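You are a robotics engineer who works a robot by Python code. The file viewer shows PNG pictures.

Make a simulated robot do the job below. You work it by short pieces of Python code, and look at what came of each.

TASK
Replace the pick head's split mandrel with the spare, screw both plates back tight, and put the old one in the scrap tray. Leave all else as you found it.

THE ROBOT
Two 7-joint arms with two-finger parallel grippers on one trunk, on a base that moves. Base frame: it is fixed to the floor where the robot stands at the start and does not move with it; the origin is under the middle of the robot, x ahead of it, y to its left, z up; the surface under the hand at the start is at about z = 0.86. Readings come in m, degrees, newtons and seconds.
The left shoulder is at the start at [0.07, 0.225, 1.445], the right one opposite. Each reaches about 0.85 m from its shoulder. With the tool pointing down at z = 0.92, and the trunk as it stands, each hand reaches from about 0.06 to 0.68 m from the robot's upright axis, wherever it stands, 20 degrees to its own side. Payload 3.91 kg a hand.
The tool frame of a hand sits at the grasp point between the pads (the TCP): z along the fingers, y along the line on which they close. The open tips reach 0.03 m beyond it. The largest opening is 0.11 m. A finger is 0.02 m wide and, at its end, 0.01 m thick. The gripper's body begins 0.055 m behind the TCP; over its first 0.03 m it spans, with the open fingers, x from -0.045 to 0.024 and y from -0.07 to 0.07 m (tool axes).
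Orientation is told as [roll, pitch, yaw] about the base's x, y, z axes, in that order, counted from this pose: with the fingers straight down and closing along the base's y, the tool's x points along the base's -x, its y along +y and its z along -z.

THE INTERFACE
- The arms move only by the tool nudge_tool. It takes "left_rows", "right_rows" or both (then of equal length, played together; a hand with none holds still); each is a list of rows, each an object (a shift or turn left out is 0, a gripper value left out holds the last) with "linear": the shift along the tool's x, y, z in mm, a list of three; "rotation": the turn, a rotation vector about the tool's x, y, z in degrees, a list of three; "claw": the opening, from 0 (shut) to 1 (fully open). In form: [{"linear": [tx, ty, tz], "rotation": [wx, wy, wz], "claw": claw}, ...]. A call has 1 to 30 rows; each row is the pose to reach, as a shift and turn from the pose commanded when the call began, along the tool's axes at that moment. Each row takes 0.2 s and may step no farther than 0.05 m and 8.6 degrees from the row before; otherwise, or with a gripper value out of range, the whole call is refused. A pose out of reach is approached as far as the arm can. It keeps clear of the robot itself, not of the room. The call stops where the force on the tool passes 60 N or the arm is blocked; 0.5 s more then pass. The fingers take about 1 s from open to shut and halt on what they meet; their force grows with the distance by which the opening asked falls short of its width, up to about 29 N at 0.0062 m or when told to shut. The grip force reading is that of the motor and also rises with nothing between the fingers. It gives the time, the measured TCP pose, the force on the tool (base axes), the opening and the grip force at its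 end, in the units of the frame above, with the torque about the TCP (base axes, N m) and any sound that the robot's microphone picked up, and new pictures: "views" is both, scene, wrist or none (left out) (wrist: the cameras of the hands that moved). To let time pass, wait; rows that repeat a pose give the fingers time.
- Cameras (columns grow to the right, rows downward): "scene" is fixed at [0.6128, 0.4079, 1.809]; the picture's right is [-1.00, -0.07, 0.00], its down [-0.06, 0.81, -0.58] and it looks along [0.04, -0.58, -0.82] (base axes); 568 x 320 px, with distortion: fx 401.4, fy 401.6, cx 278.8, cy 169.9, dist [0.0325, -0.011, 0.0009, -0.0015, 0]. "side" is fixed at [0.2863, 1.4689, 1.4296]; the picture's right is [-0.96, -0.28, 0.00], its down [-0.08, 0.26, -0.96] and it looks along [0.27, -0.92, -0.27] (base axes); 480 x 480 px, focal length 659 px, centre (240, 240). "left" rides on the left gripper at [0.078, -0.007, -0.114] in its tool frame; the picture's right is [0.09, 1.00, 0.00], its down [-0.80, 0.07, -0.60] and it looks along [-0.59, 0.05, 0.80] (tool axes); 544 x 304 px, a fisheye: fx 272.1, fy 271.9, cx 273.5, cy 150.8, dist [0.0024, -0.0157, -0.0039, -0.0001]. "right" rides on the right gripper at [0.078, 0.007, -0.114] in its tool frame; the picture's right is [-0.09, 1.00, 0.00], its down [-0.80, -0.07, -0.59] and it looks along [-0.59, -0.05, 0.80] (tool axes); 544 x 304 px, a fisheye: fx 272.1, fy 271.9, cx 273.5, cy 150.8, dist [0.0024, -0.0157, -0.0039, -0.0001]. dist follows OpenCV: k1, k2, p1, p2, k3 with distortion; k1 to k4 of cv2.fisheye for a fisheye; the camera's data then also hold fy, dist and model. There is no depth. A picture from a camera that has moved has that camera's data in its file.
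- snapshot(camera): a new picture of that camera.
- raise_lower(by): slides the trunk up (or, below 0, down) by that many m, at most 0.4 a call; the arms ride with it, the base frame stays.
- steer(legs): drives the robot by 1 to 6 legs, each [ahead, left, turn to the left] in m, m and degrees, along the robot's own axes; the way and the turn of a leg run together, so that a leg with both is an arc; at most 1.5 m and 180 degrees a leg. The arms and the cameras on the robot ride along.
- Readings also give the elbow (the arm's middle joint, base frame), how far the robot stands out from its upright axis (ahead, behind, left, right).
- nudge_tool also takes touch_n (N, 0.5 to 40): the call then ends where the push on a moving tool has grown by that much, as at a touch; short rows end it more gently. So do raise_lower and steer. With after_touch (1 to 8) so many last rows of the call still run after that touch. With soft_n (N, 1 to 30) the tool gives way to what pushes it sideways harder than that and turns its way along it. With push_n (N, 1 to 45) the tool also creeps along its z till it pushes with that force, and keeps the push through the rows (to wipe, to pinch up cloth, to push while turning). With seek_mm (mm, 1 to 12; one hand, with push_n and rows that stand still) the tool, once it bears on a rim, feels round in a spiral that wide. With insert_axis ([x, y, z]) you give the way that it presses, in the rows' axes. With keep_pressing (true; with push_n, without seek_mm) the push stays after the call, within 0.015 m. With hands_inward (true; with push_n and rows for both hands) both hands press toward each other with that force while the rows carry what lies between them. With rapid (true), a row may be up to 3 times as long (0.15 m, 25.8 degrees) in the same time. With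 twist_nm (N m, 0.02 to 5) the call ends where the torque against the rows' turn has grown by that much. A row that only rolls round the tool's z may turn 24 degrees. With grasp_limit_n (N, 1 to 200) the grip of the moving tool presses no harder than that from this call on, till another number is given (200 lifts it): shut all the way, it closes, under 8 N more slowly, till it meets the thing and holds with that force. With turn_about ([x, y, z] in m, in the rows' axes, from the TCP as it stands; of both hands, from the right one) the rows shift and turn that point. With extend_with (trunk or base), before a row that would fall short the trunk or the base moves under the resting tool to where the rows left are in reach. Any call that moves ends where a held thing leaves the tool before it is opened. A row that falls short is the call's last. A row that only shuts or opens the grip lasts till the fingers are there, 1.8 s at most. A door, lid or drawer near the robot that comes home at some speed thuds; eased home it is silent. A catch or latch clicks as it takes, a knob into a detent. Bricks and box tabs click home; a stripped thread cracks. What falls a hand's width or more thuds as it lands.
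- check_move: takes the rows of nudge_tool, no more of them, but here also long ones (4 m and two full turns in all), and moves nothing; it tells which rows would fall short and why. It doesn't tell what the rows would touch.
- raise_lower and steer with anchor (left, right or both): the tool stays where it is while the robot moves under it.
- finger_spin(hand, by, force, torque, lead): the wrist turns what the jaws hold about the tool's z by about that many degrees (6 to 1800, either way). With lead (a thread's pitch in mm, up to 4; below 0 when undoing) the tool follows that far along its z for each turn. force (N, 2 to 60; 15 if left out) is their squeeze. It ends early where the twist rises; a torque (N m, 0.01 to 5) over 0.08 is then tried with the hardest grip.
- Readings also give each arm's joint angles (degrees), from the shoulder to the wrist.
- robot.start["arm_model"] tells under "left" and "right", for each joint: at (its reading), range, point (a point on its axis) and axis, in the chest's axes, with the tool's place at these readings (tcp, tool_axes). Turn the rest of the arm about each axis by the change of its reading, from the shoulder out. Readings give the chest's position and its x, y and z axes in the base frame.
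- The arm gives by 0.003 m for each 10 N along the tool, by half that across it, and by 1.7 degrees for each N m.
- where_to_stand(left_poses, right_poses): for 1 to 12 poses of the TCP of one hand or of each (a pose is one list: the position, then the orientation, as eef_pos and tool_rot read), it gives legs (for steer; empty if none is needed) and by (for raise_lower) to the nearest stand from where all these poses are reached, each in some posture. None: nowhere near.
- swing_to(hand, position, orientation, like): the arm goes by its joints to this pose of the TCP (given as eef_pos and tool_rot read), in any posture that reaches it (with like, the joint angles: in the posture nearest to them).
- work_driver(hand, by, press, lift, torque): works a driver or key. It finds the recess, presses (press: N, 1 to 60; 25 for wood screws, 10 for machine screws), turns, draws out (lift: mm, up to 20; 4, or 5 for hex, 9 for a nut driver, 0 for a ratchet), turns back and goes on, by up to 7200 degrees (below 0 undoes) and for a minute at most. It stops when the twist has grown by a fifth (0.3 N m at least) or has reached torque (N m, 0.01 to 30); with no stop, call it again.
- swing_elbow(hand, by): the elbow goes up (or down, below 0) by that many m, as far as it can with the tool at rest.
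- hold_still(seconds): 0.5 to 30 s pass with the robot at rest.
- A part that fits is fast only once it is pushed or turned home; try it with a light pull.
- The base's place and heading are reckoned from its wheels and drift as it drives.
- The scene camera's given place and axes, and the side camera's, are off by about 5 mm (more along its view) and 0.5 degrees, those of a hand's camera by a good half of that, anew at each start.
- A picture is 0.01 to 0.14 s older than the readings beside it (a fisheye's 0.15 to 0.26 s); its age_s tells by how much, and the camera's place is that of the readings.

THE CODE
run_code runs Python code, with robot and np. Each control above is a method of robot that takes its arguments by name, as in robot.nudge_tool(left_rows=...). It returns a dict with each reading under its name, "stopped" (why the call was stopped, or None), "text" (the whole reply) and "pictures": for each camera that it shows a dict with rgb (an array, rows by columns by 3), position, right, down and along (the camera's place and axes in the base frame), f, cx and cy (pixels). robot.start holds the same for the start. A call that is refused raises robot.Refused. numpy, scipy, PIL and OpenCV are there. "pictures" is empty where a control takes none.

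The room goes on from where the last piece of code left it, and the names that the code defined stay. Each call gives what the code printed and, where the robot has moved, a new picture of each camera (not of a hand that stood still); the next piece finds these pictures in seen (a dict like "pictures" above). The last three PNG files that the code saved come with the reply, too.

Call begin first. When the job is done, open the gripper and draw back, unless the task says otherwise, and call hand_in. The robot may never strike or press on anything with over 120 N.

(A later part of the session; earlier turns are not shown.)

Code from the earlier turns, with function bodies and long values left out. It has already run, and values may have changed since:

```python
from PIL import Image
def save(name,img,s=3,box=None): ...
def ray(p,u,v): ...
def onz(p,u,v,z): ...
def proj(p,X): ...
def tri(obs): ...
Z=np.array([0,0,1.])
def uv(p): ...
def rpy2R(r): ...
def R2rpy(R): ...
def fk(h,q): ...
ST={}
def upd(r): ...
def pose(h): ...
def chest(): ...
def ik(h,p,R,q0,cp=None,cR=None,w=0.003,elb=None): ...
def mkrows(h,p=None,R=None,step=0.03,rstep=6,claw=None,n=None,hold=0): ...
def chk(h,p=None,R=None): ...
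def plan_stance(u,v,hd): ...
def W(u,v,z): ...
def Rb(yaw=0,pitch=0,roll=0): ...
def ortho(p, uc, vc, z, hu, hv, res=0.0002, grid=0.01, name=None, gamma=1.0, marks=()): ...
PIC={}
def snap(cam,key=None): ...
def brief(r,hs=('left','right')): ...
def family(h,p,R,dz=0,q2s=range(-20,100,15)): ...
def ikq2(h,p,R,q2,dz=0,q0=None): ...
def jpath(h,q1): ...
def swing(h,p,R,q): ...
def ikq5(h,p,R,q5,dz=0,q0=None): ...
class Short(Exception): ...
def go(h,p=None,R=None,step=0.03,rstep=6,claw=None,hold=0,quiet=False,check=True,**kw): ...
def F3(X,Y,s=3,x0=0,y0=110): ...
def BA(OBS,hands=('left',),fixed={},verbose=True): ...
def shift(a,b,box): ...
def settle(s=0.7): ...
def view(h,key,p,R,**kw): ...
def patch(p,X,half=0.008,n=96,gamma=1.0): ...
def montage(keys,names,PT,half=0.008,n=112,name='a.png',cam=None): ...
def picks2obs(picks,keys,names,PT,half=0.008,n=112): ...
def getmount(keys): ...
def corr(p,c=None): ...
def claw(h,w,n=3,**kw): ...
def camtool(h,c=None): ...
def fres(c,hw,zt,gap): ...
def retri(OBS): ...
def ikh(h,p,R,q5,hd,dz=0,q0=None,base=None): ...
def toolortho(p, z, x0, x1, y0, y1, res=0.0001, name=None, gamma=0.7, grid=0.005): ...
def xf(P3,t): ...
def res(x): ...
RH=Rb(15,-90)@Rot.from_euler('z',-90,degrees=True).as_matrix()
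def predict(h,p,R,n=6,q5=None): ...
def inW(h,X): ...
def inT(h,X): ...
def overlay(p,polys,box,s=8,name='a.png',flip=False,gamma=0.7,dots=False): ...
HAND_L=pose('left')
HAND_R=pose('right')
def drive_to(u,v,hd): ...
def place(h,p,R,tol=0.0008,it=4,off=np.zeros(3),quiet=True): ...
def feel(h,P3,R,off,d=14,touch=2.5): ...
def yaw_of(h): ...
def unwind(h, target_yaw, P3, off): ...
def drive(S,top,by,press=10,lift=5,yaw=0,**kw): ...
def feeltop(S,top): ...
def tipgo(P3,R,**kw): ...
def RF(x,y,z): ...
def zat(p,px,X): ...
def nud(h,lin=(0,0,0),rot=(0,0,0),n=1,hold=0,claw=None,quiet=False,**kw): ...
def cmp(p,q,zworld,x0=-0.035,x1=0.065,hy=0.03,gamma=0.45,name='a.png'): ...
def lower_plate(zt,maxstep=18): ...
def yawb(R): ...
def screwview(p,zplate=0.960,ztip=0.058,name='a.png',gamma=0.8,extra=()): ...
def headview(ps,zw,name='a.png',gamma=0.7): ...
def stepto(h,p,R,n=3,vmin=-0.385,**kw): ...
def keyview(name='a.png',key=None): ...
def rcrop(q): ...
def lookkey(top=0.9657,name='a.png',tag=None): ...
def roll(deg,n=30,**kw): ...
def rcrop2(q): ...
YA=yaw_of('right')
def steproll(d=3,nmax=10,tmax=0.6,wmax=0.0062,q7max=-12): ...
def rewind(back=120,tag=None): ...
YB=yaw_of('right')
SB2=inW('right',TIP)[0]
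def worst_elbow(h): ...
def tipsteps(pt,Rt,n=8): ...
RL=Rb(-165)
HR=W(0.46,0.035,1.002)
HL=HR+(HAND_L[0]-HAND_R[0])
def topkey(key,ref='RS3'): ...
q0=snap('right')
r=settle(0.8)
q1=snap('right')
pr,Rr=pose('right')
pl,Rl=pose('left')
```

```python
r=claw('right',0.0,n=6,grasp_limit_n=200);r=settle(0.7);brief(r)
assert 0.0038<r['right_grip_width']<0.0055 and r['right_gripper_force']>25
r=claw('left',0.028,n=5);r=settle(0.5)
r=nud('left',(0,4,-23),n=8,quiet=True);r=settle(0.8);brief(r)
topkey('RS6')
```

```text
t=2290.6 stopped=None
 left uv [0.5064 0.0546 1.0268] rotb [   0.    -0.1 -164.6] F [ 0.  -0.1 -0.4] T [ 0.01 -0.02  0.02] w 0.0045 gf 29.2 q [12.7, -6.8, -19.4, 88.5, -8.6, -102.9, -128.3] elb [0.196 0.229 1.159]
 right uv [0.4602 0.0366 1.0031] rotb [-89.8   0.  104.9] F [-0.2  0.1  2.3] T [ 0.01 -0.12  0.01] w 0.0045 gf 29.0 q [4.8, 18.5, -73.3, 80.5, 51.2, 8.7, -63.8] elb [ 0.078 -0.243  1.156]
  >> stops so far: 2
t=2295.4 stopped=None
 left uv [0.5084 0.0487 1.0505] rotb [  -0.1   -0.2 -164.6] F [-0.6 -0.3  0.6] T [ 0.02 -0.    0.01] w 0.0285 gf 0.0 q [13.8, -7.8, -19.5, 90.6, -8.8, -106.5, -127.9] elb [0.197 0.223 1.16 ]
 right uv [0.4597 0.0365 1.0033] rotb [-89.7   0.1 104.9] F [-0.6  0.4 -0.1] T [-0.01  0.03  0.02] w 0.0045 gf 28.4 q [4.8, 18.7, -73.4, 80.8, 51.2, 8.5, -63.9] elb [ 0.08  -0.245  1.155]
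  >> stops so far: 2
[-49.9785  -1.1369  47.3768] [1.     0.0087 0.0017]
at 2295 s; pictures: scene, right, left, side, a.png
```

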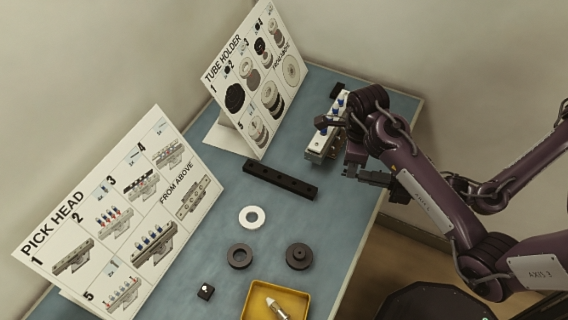

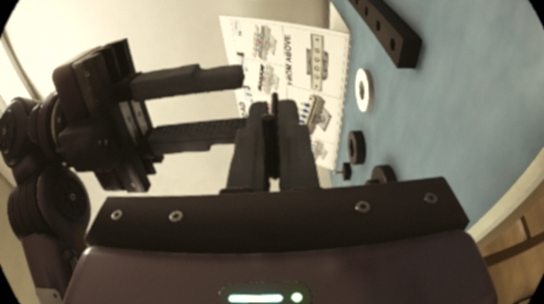

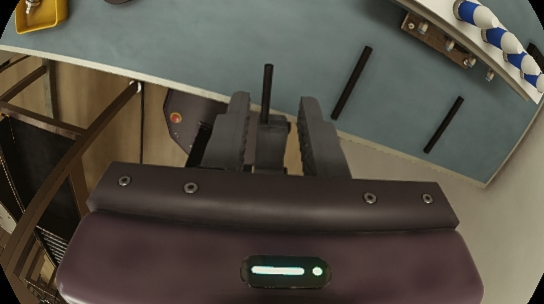

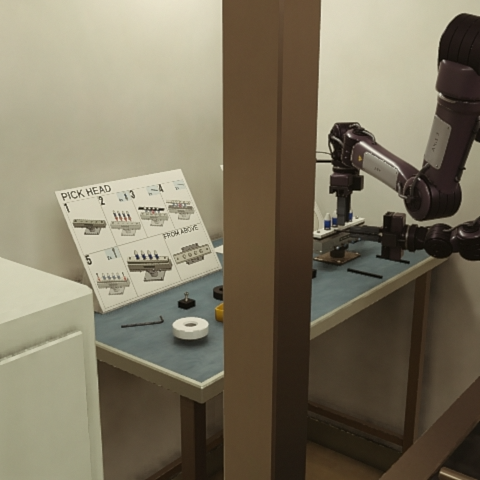

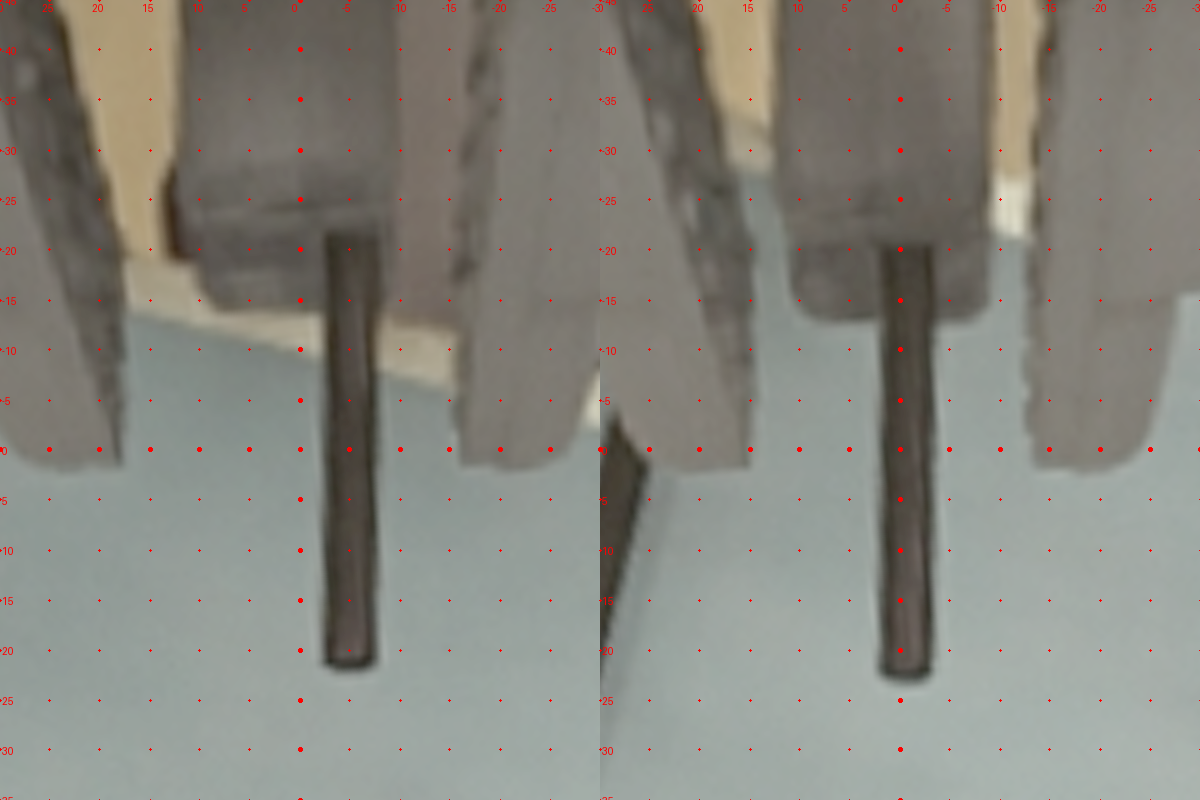

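```python
TIP=np.array([-0.0053,-0.0006,0.0705])
go('left',HL+Z*0.027+RL[:,0]*0.02,RL,step=0.008,quiet=True)
go('left',W(0.53,0.20,1.05),Rb(-162),step=0.02,quiet=True)
go('right',W(0.485,-0.03,1.002),RH,step=0.015,quiet=True)
tipsteps(W(0.49,-0.04,1.03),Rb(80))
tipgo(W(0.56,-0.24,0.985),Rb(100),step=0.02)
go('left',W(0.48,0.16,1.0),Rb(-150),step=0.02,quiet=True)
go('left',W(0.47,0.13,0.98),Rb(-80),step=0.02,quiet=True)
go('left',W(0.50,0.08,0.96),Rb(-25),step=0.02,quiet=True)
go('left',W(0.52,0.07,0.985),Rb(-27,-45),step=0.02,quiet=True);claw('left',0.066,n=5)
r=tipgo(np.array([SB2[0],SB2[1],0.982]),Rb(YB+60),step=0.012,quiet=True)
r=tipgo(np.array([SB2[0],SB2[1],0.973]),Rb(YB+60),step=0.004,quiet=True);r=settle(0.8);brief(r,['right'])
lookkey(tag='TB11')
```

```text
1 [ 0.0849 -0.3001  1.1757] -0.335
2 [ 0.0833 -0.3128  1.1834] -0.347
3 [ 0.0922 -0.3122  1.1838] -0.354
4 [ 0.0918 -0.3037  1.1814] -0.359
5 [ 0.088  -0.2624  1.1624] -0.356
6 [ 0.0921 -0.2074  1.1489] -0.344
7 [ 0.113  -0.1568  1.145 ] -0.332
8 [ 0.1477 -0.1264  1.16  ] -0.315
t=2308.5 stopped=None
 right uv [ 0.4896 -0.0401  1.0272] rotb [ 0.2  0.1 79.8] F [ 0.2 -0.6 -0.5] T [-0.01 -0.    0.03] w 0.0045 gf 29.3 q [12.0, -8.0, -17.7, 89.2, -16.5, -103.6, -52.5] elb [ 0.148 -0.126  1.16 ]
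  >> stops so far: 2
t=2311.8 stopped=None
 right uv [ 0.5621 -0.2478  1.0563] rotb [  0.    0.1 100. ] F [1.1 0.3 0. ] T [-0.01  0.02  0.  ] w 0.0045 gf 28.6 q [28.0, -2.2, 11.1, 75.3, -30.5, -104.2, -86.7] elb [ 0.215 -0.174  1.188]
  >> stops so far: 2
t=2327.3 stopped=None
 right uv [ 0.6376 -0.2477  1.043 ] rotb [  0.    0.2 113.2] F [-0.6  0.1  0.7] T [ 0.02  0.01 -0.02] w 0.0045 gf 29.1 q [45.5, 3.0, 3.4, 45.5, -30.6, -90.9, -94.6] elb [ 0.283 -0.21   1.248]
  >> stops so far: 2
tip [ 636.1382 -242.8292  972.4819]
at 2327 s; pictures: scene, right, left, side, a.png
```

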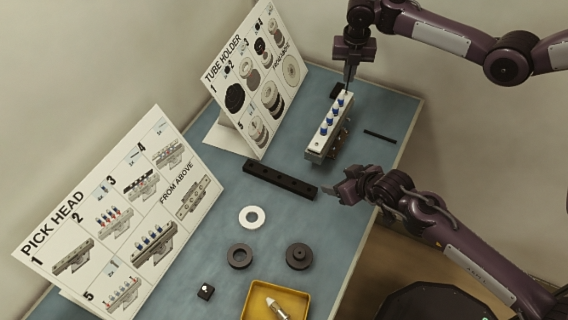

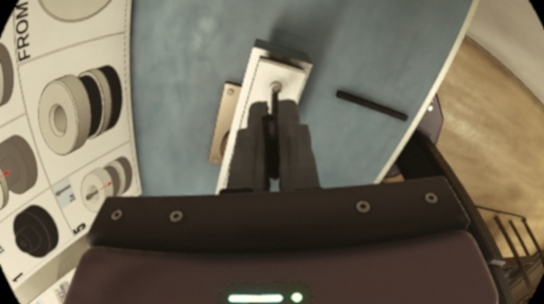

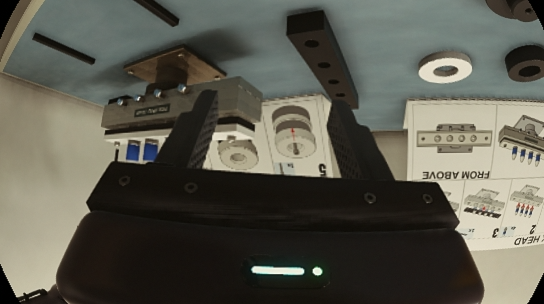

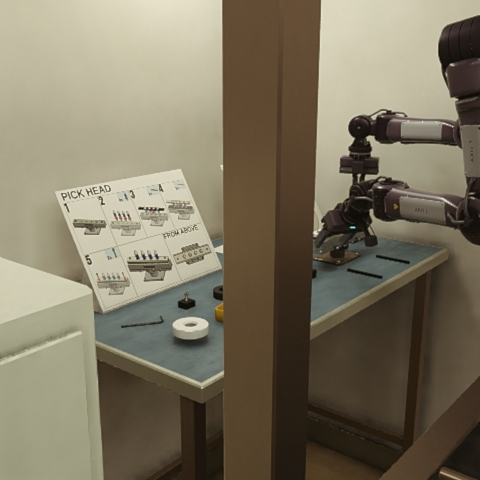

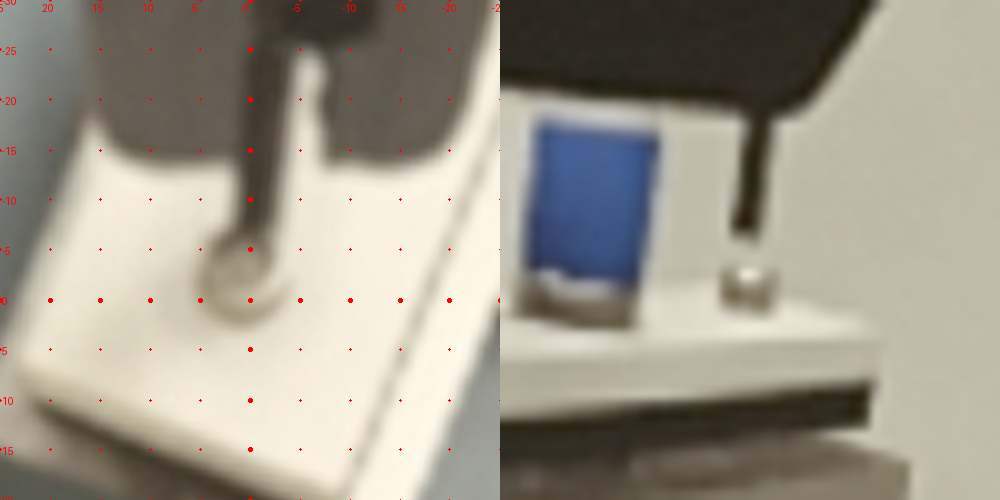

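```python
r=nud('right',(1.4,1.0,2.0),n=4,touch_n=3,quiet=True);r=settle(0.7);brief(r,['right'])
lookkey(tag='TB12')
```

```text
t=2329.4 stopped=None
 right uv [ 0.6367 -0.25    1.041 ] rotb [  0.    0.1 113.2] F [ 1.  -0.8 -0.4] T [ 0.01  0.03 -0.01] w 0.0045 gf 28.2 q [45.7, 3.2, 3.4, 45.0, -30.6, -90.6, -94.8] elb [ 0.281 -0.214  1.249]
  >> stops so far: 2
tip [ 635.2403 -245.0417  970.4909]
at 2329 s; pictures: scene, side, a.png
```

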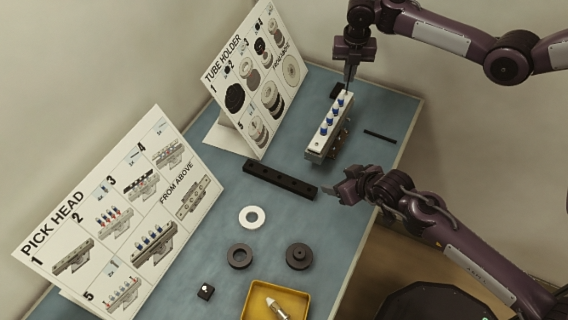

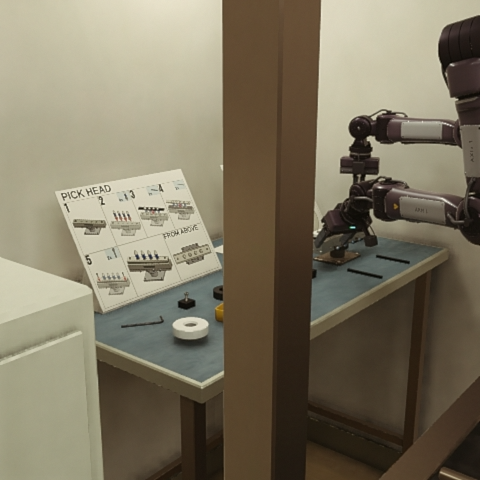

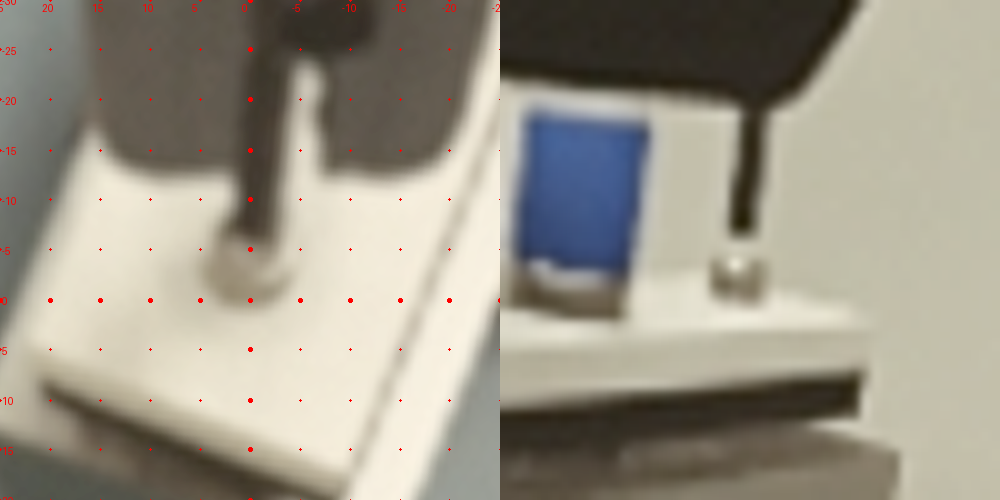

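```python
r=nud('right',(0,0.4,0),n=1,quiet=True)
r=nud('right',(0,0,11),n=22,touch_n=5,quiet=True);r=settle(0.5);print('tip',uv(inW('right',TIP)[0])*1000,uv(np.array(r['right_force'])))
r=roll(30,n=24,push_n=7,twist_nm=0.18)
r=settle(0.6)
lookkey(tag='TB13')
```

```text
t=2334.3 stopped=stopped in row 20 (right hand): the force on the tool changed by as much as was asked; the commanded pose now lies on the row's line, as far along as the tool got
 right uv [ 0.6359 -0.2515  1.0334] rotb [ -0.2   0.  113.1] F [1.2 0.2 0.5] T [ 0.12 -0.1  -0.03] w 0.0045 gf 29.0 q [45.6, 3.5, 3.2, 43.9, -30.5, -89.2, -94.9] elb [ 0.285 -0.214  1.249]
  >> stops so far: 2
  >> stopped in row 20 (right hand): the force on the tool changed by as much as was asked; the commanded pose now lies on the row's line, as far along as the tool got
tip [ 634.5764 -246.3934  963.0025] [0.9298 1.3804 1.2   ]
t=2336.2 stopped=stopped in row 5 (right hand): the torque grew by the amount asked; the commanded pose is now the measured one
 right uv [ 0.636  -0.2517  1.0334] rotb [  0.2  -0.1 110.1] F [-0.3  1.   1.1] T [-0.01  0.06  0.09] w 0.0047 gf 28.8 q [45.7, 3.4, 3.0, 43.8, -29.1, -89.4, -93.0] elb [ 0.285 -0.214  1.249]
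  >> stops so far: 2
  >> stopped in row 5 (right hand): the torque grew by the amount asked; the commanded pose is now the measured one
t=2336.2 stopped=stopped in row 5 (right hand): the torque grew by the amount asked; the commanded pose is now the measured one
 right uv [ 0.636  -0.2517  1.0334] rotb [  0.2  -0.1 110.1] F [-0.3  1.   1.1] T [-0.01  0.06  0.09] w 0.0047 gf 28.8 q [45.7, 3.4, 3.0, 43.8, -29.1, -89.4, -93.0] elb [ 0.285 -0.214  1.249]
  >> stops so far: 2
  >> stopped in row 5 (right hand): the torque grew by the amount asked; the commanded pose is now the measured one
   tip [ 634.4776 -246.4383  962.9077]
tip [ 634.4526 -246.3463  962.9084]
at 2337 s; pictures: scene, right, side, a.png
```

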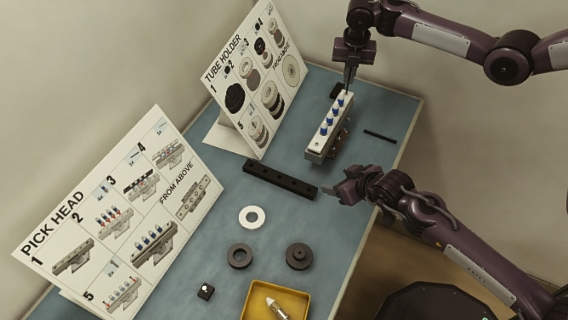

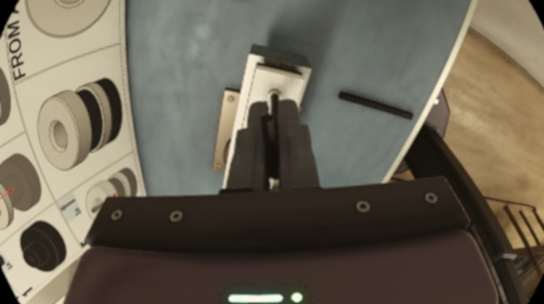

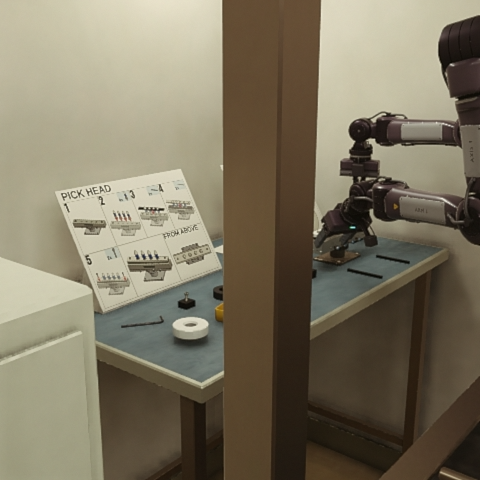

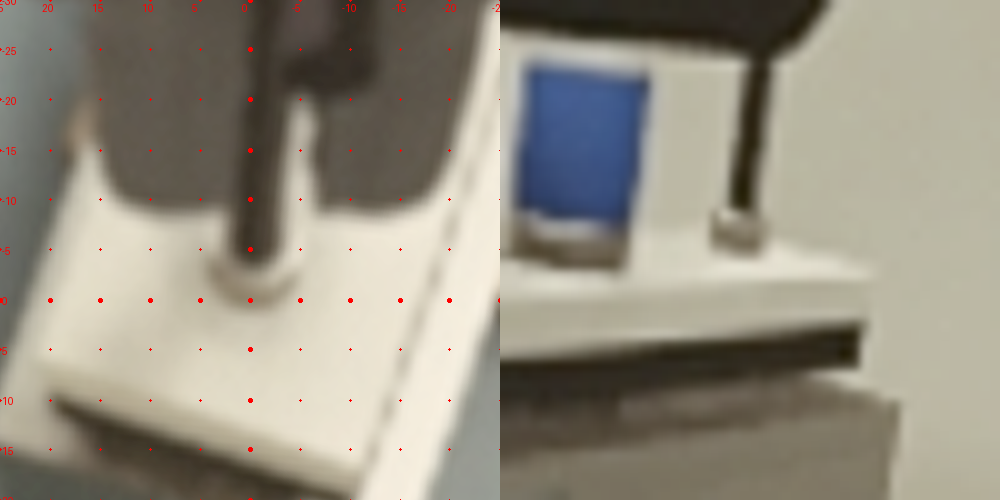

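```python
r=nud('right',(0,0,1.5),n=2,hold=2,quiet=True)
r=steproll(5,24,0.62,wmax=0.0068)
q=snap('right','TB14')
Image.fromarray(np.hstack([rcrop2(PIC['TB13']),rcrop2(q)])).save('b.png')
```

```text
yaw 105.6 q7 -90.4 T [-0.12  0.02  0.36] F [-1.8  0.6  4.2] w 0.0048 28.7 tipz 0.9629 []
yaw 100.8 q7 -87.6 T [-0.16  0.12  0.43] F [0.5 1.9 4.2] w 0.0048 29.0 tipz 0.9640 []
yaw 96.0 q7 -84.5 T [-0.15  0.1   0.4 ] F [0.1 2.1 5. ] w 0.005 28.8 tipz 0.9640 []
yaw 91.2 q7 -81.7 T [-0.1   0.05  0.38] F [-1.2  0.3  3.9] w 0.005 28.8 tipz 0.9631 []
yaw 85.8 q7 -78.4 T [-0.1   0.21  0.47] F [-0.9  1.8  3.2] w 0.0051 29.1 tipz 0.9631 []
yaw 80.4 q7 -75.2 T [-0.19  0.18  0.38] F [-0.7  0.1  3.7] w 0.0051 29.3 tipz 0.9623 []
yaw 75.9 q7 -72.7 T [-0.11  0.32  0.59] F [0.5 1.2 4. ] w 0.0061 28.7 tipz 0.9623 []
yaw 71.1 q7 -69.7 T [0.07 0.32 0.57] F [-1.3  0.1  4.8] w 0.0076 28.4 tipz 0.9622 []
at 2347 s; pictures: scene, right, side, b.png
```

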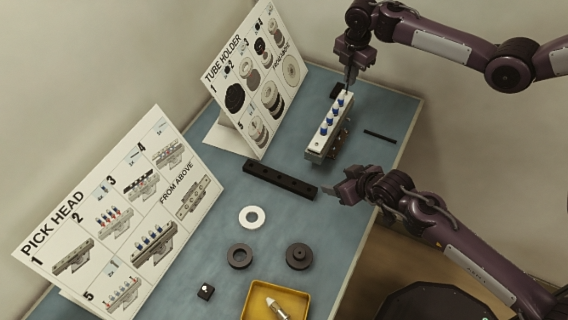

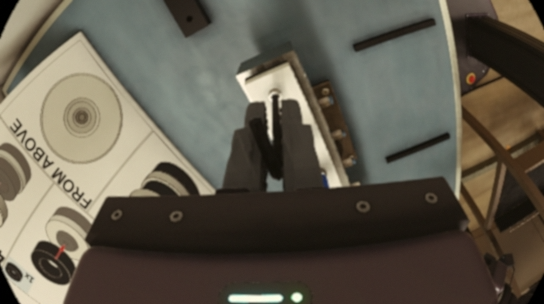

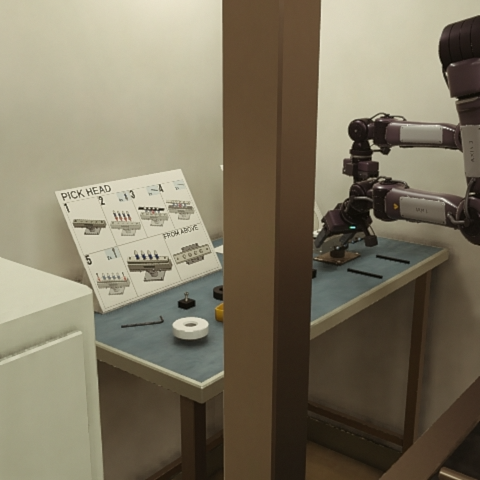

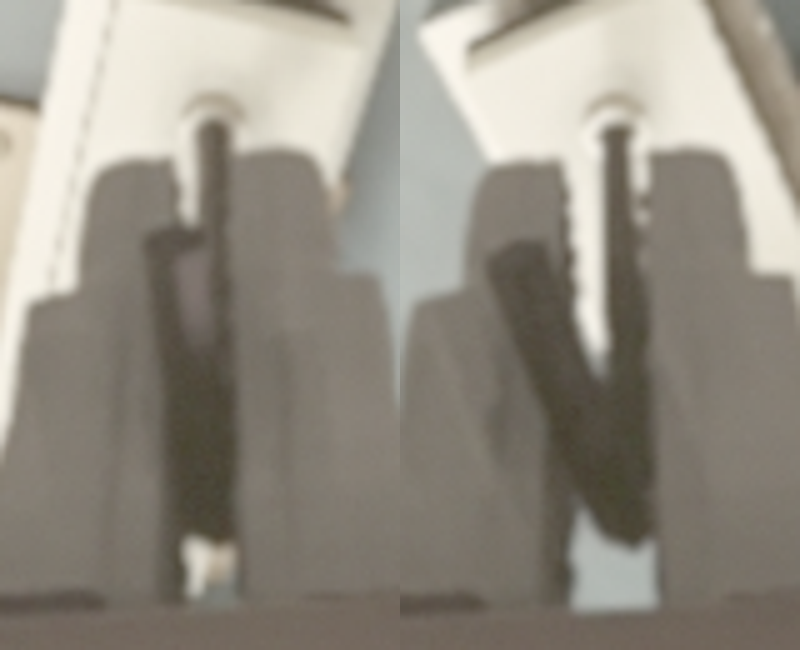

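```python
for i in range(10):
    steproll(-3,1,9,1)
    if uv(np.array(ST['right_wrist_torque']))[2]<0.07: break
print('free yaw',yaw_of('right'))
r=nud('right',(0,0,-12),n=10,touch_n=8,quiet=True);r=settle(0.5);brief(r,['right'])
assert inW('right',TIP)[0][2]>0.970
tipgo(W(0.6345,-0.245,0.985),Rb(90),step=0.012,quiet=True)
tipgo(W(0.57,-0.24,0.985),Rb(90),step=0.02,quiet=True)
tipgo(W(0.57,-0.045,0.985),Rb(80),step=0.02,quiet=True)
SA3=W(0.6307,-0.0287,0.9657)
r=tipgo(np.array([SA3[0],SA3[1],0.982]),Rb(YA+62),step=0.012,quiet=True)
r=tipgo(np.array([SA3[0],SA3[1],0.973]),Rb(YA+62),step=0.004,quiet=True);r=settle(0.8);brief(r,['right'])
lookkey(tag='TA11')
```

```text
yaw 73.7 q7 -71.3 T [0.12 0.32 0.48] F [-3.3  0.2  5.8] w 0.0066 28.4 tipz 0.9622 []
yaw 76.8 q7 -72.9 T [0.2  0.19 0.45] F [-1.6  2.2  4.8] w 0.0058 28.8 tipz 0.9622 []
yaw 79.6 q7 -74.6 T [0.15 0.16 0.37] F [-3.1  2.5  5.3] w 0.0051 28.7 tipz 0.9622 []
yaw 82.1 q7 -75.9 T [0.15 0.05 0.19] F [-1.4  0.5  3.7] w 0.0048 28.7 tipz 0.9622 []
yaw 84.7 q7 -77.4 T [0.2  0.13 0.01] F [-0.6  1.3  4.4] w 0.005 28.8 tipz 0.9626 []
free yaw 84.70000000000002
t=2354.8 stopped=None
 right uv [ 0.634  -0.2511  1.043 ] rotb [ 0.2  0.  84.8] F [-0.1  0.9 -0.6] T [0.03 0.01 0.03] w 0.0050 gf 29.2 q [43.5, 2.0, 3.2, 49.1, -19.0, -92.7, -77.1] elb [ 0.276 -0.208  1.242]
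  >> stops so far: 2
t=2363.8 stopped=None
 right uv [ 0.627  -0.0344  1.0436] rotb [ 0.   0.  72.4] F [ 0.5  0.1 -1.1] T [ 0.02  0.03 -0.01] w 0.0050 gf 29.1 q [40.9, -13.5, -14.8, 50.4, -3.1, -92.9, -57.0] elb [ 0.272 -0.116  1.236]
  >> stops so far: 2
tip [629.2114 -29.5119 973.1   ]
at 2364 s; pictures: scene, right, side, a.png
```

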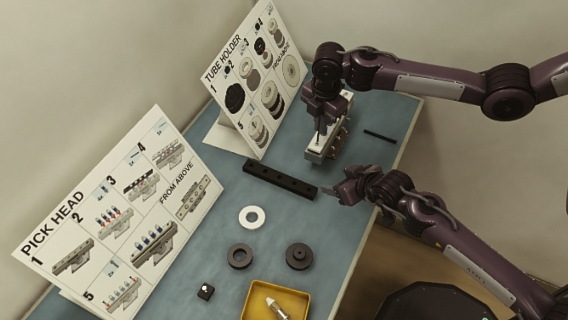

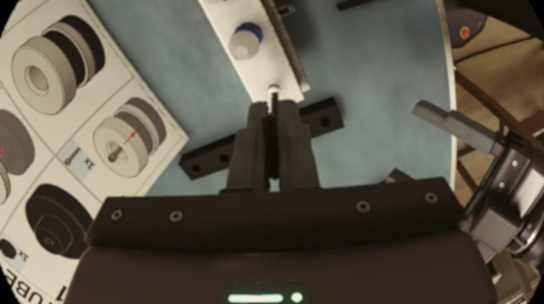

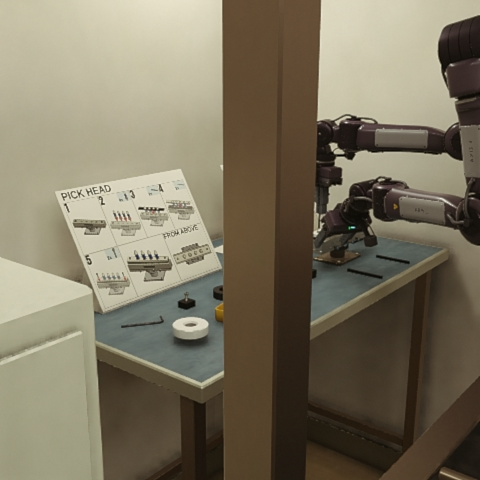

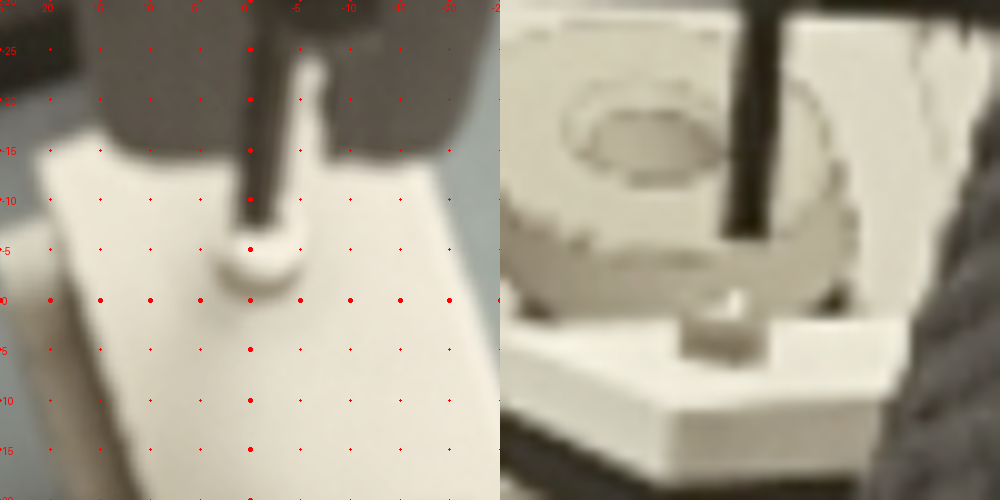

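```python
r=nud('right',(-1.2,-0.6,2.5),n=4,touch_n=3,quiet=True);r=settle(0.7);brief(r,['right'])
lookkey(tag='TA12')
```

```text
t=2365.8 stopped=None
 right uv [ 0.6295 -0.0333  1.0416] rotb [ 0.   0.  72.4] F [-0.1  0.1 -0.8] T [0.   0.02 0.02] w 0.0050 gf 28.7 q [41.6, -13.7, -14.8, 48.9, -3.0, -92.1, -56.9] elb [ 0.273 -0.116  1.238]
  >> stops so far: 2
tip [631.6912 -28.4439 971.1   ]
at 2366 s; pictures: scene, side, a.png
```

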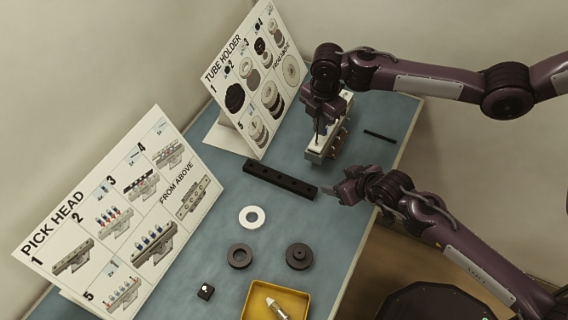

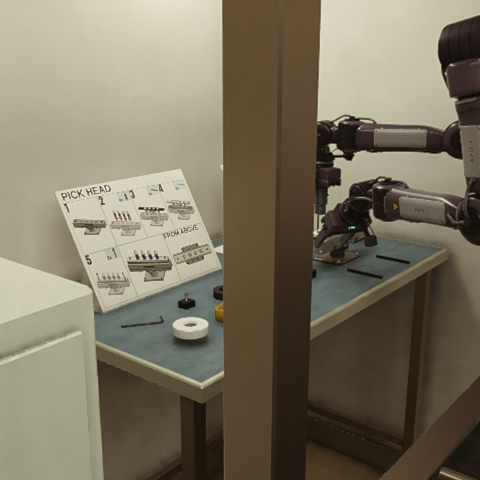

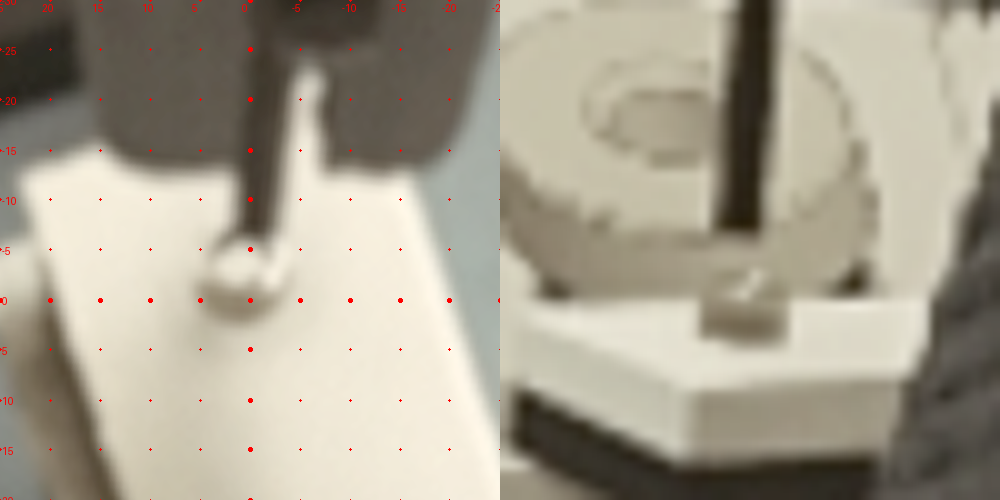

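```python
r=nud('right',(0.8,0.9,1.0),n=3,touch_n=3,quiet=True);r=settle(0.7);brief(r,['right'])
lookkey(tag='TA13')
```

```text
t=2367.6 stopped=None
 right uv [ 0.6284 -0.0342  1.0397] rotb [ 0.   0.  72.4] F [ 0.2 -0.8  0.2] T [ 0.04 -0.01 -0.04] w 0.0050 gf 28.5 q [41.2, -13.6, -14.8, 49.3, -3.1, -92.1, -56.9] elb [ 0.275 -0.115  1.237]
  >> stops so far: 2
tip [630.5636 -29.3651 969.2   ]
at 2368 s; pictures: scene, side, a.png
```

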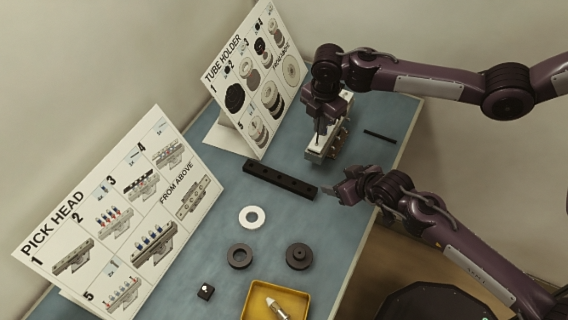

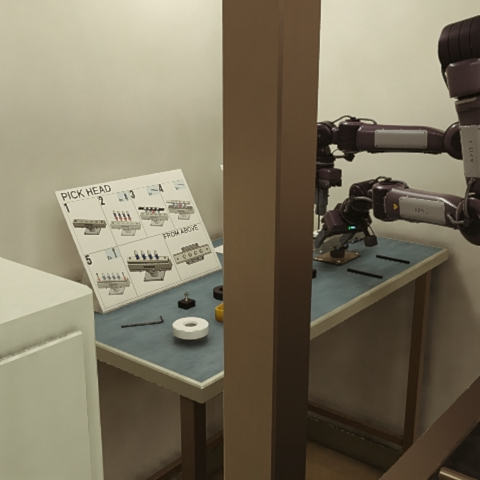

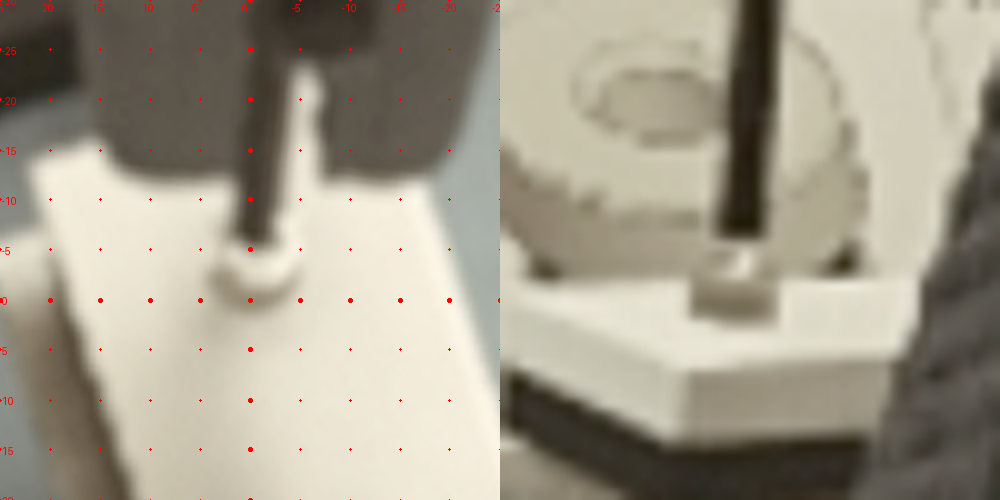

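```python
r=nud('right',(0,0,11),n=22,touch_n=5,quiet=True);r=settle(0.5);print('tip',uv(inW('right',TIP)[0])*1000,uv(np.array(r['right_force'])))
r=roll(14,n=14,push_n=7,twist_nm=0.18)
r=settle(0.6)
lookkey(tag='TA14')
```

```text
t=2372.1 stopped=stopped in row 20 (right hand): the force on the tool changed by as much as was asked; the commanded pose now lies on the row's line, as far along as the tool got
 right uv [ 0.6278 -0.0332  1.0328] rotb [ 0.2  0.1 72.5] F [-0.5 -1.9  0.2] T [-0.09  0.06 -0.04] w 0.0050 gf 29.0 q [41.6, -13.6, -15.0, 47.7, -3.1, -91.0, -56.7] elb [ 0.273 -0.115  1.239]
  >> stops so far: 2
  >> stopped in row 20 (right hand): the force on the tool changed by as much as was asked; the commanded pose now lies on the row's line, as far along as the tool got
tip [629.6646 -28.4734 962.2892] [-1.4554 -1.1712 -0.4   ]
t=2374.2 stopped=stopped in row 5 (right hand): the torque grew by the amount asked; the commanded pose is now the measured one
 right uv [ 0.6276 -0.0332  1.0327] rotb [ 0.2  0.1 69.1] F [-1.9 -0.3  0.4] T [-0.03  0.09  0.09] w 0.0050 gf 29.4 q [41.5, -13.8, -15.0, 47.8, -1.6, -91.1, -54.8] elb [ 0.276 -0.115  1.239]
  >> stops so far: 2
  >> stopped in row 5 (right hand): the torque grew by the amount asked; the commanded pose is now the measured one
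t=2374.2 stopped=stopped in row 5 (right hand): the torque grew by the amount asked; the commanded pose is now the measured one
 right uv [ 0.6276 -0.0332  1.0327] rotb [ 0.2  0.1 69.1] F [-1.9 -0.3  0.4] T [-0.03  0.09  0.09] w 0.0050 gf 29.4 q [41.5, -13.8, -15.0, 47.8, -1.6, -91.1, -54.8] elb [ 0.276 -0.115  1.239]
  >> stops so far: 2
  >> stopped in row 5 (right hand): the torque grew by the amount asked; the commanded pose is now the measured one
   tip [629.7768 -28.4502 962.1892]
tip [629.7289 -28.3747 962.1983]
at 2375 s; pictures: scene, right, side, a.png
```

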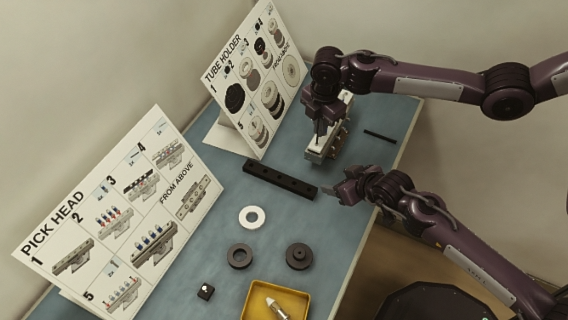

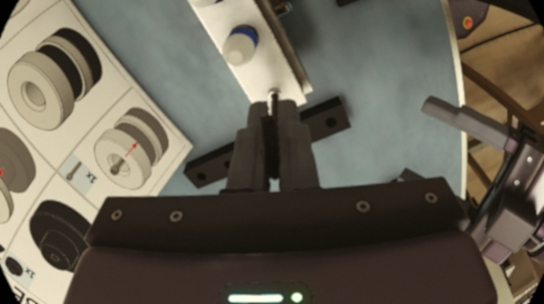

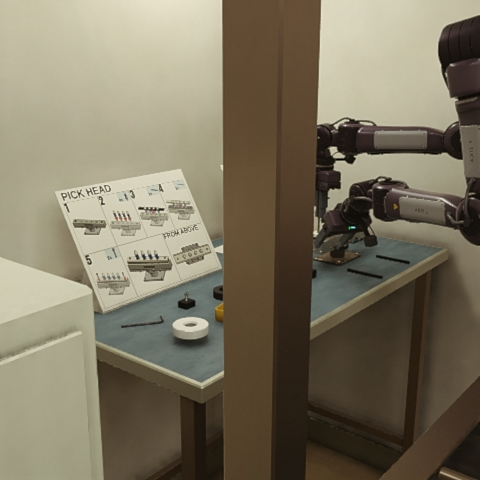

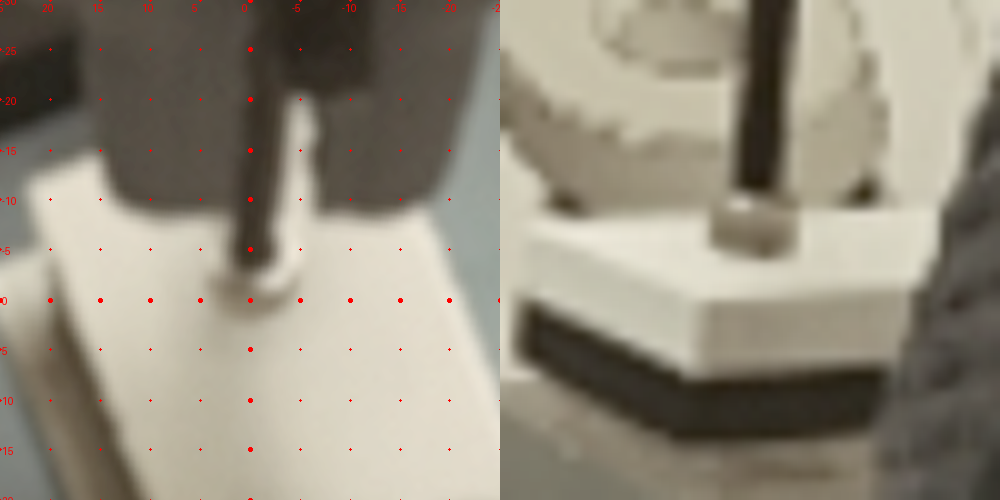

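```python
r=nud('right',(0,0,1.5),n=2,hold=2,quiet=True)
r=steproll(5,16,0.62,wmax=0.0068)
q=snap('right','TA15')
Image.fromarray(np.hstack([rcrop2(PIC['TA14']),rcrop2(q)])).save('b.png')
```

```text
yaw 64.8 q7 -52.3 T [-0.06  0.19  0.34] F [-3.8  0.3  4.1] w 0.0047 29.4 tipz 0.9629 []
yaw 59.5 q7 -49.2 T [-0.    0.11  0.35] F [-2.8  0.1  4. ] w 0.0047 29.3 tipz 0.9625 []
yaw 54.8 q7 -46.3 T [-0.01  0.1   0.34] F [-3.2 -1.3  3.1] w 0.0047 28.9 tipz 0.9625 []
yaw 49.8 q7 -43.5 T [0.06 0.14 0.39] F [-2.8  0.3  4.4] w 0.0047 29.3 tipz 0.9629 []
yaw 44.7 q7 -40.4 T [0.06 0.18 0.3 ] F [-3.2  0.5  2.9] w 0.0047 29.0 tipz 0.9629 []
yaw 39.6 q7 -31.4 T [0.02 0.2  0.42] F [-1.9  0.1  3.8] w 0.0047 28.5 tipz 0.9627 []
yaw 35.0 q7 -28.5 T [0.08 0.23 0.49] F [-3.2  0.5  2.1] w 0.0048 29.4 tipz 0.9617 []
yaw 30.0 q7 -25.6 T [0.12 0.19 0.47] F [-3.7 -1.9  4.7] w 0.0053 28.1 tipz 0.9617 []
yaw 24.6 q7 -22.5 T [0.15 0.18 0.52] F [-3.3 -3.4  4.1] w 0.0065 28.7 tipz 0.9634 []
yaw 20.1 q7 -19.8 T [0.26 0.2  0.53] F [-1.7 -2.3  3.5] w 0.0078 29.0 tipz 0.9634 []
at 2387 s; pictures: scene, right, side, b.png
```

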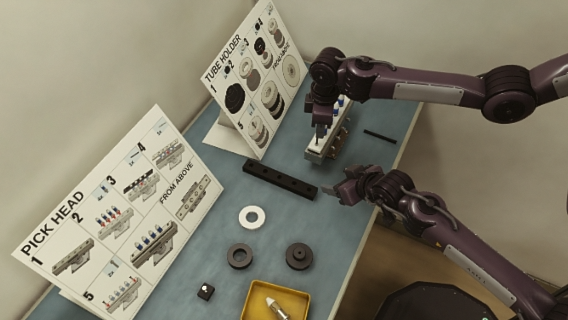

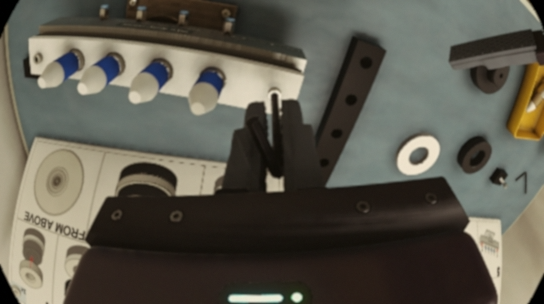

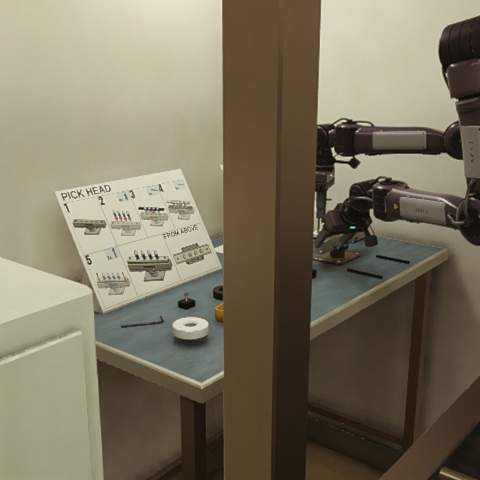

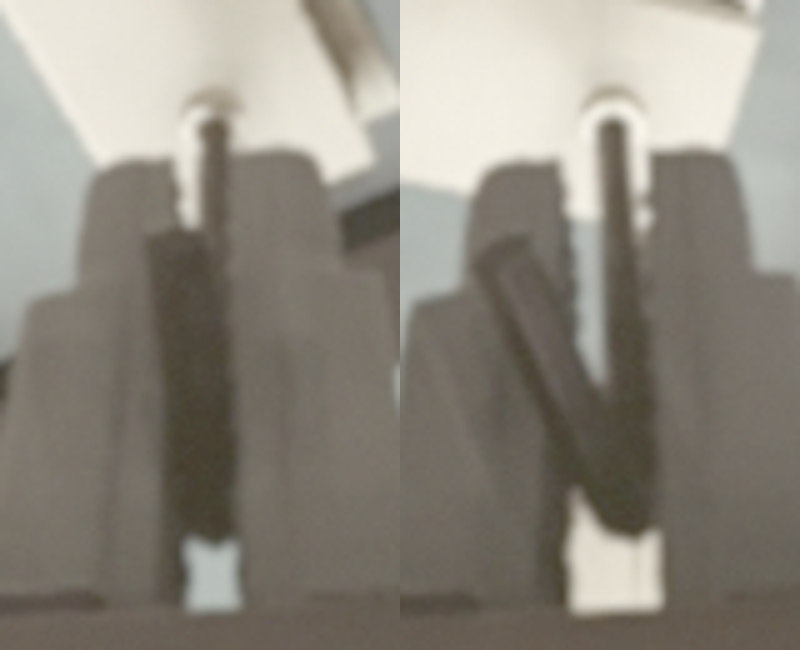

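```python
for i in range(10):
    steproll(-3,1,9,1)
    if uv(np.array(ST['right_wrist_torque']))[2]<0.08: break
print('free yaw',yaw_of('right'))
r=nud('right',(0,0,-12),n=10,touch_n=8,quiet=True);r=settle(0.5);brief(r,['right'])
assert inW('right',TIP)[0][2]>0.970
lookkey(tag='TA16')
tipgo(np.array([SA3[0],SA3[1],0.985]),Rb(45),step=0.012,quiet=True)
# left out of the way first
claw('left',0.020,n=5)
go('left',W(0.50,0.10,0.965),Rb(-25),step=0.02,quiet=True)
go('left',W(0.47,0.16,0.98),Rb(-80),step=0.02,quiet=True)
go('left',W(0.49,0.20,1.01),Rb(-160),step=0.02,quiet=True)
go('left',W(0.53,0.20,1.05),Rb(-162),step=0.02)
tipgo(W(0.56,-0.04,0.985),Rb(70),step=0.02,quiet=True)
r=go('right',W(0.49,-0.04,1.03),Rb(80),step=0.02)
```

```text
yaw 22.7 q7 -21.3 T [0.28 0.09 0.46] F [-1.4 -0.5  3.1] w 0.007 28.9 tipz 0.9633 []
yaw 25.5 q7 -22.9 T [0.2  0.12 0.46] F [-1.2 -1.4  3.8] w 0.0064 29.1 tipz 0.9633 []
yaw 28.7 q7 -24.6 T [0.19 0.11 0.4 ] F [-0.1 -0.   3.5] w 0.0054 28.9 tipz 0.9633 []
yaw 31.5 q7 -26.0 T [ 0.12 -0.    0.34] F [1.5 0.6 2.2] w 0.0049 28.7 tipz 0.9634 []
yaw 34.2 q7 -27.5 T [ 0.01 -0.1   0.1 ] F [1.7 0.3 2.5] w 0.0047 29.2 tipz 0.9633 []
yaw 36.7 q7 -28.9 T [ 0.05 -0.07 -0.04] F [-0.4  0.   4.4] w 0.0044 28.5 tipz 0.9621 []
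free yaw 36.699999999999996
t=2396.1 stopped=None
 right uv [ 0.6244 -0.0319  1.0425] rotb [ 0.2  0.2 36.9] F [-0.2 -0.2 -1.7] T [0.03 0.01 0.  ] w 0.0044 gf 28.5 q [40.5, -14.2, -16.5, 50.7, 6.3, -93.2, -29.0] elb [ 0.268 -0.113  1.237]
  >> stops so far: 2
tip [628.6079 -29.1934 971.9803]
Traceback (most recent call last):
  File "code221", line 12, in <module>
    go('left',W(0.47,0.16,0.98),Rb(-80),step=0.02,quiet=True)
    ~~^^^^^^^^^^^^^^^^^^^^^^^^^^^^^^^^^^^^^^^^^^^^^^^^^^^^^^^
  File "code22", line 6, in go
    if 'every row is in reach' not in t: raise Short(t)
                                         ^^^^^^^^^^^^^^
Short: left hand would fall short: row 4, 5, 6, 7, 8, 9, 10 (row 4: the arm would meet the robot's body; short by 0.008 m and 6.0 degrees; another posture of the arm reaches the last pose; with extend_with the robot looks for a place from which the rows are in reach)
at 2401 s; pictures: scene, right, left, side, a.png
```

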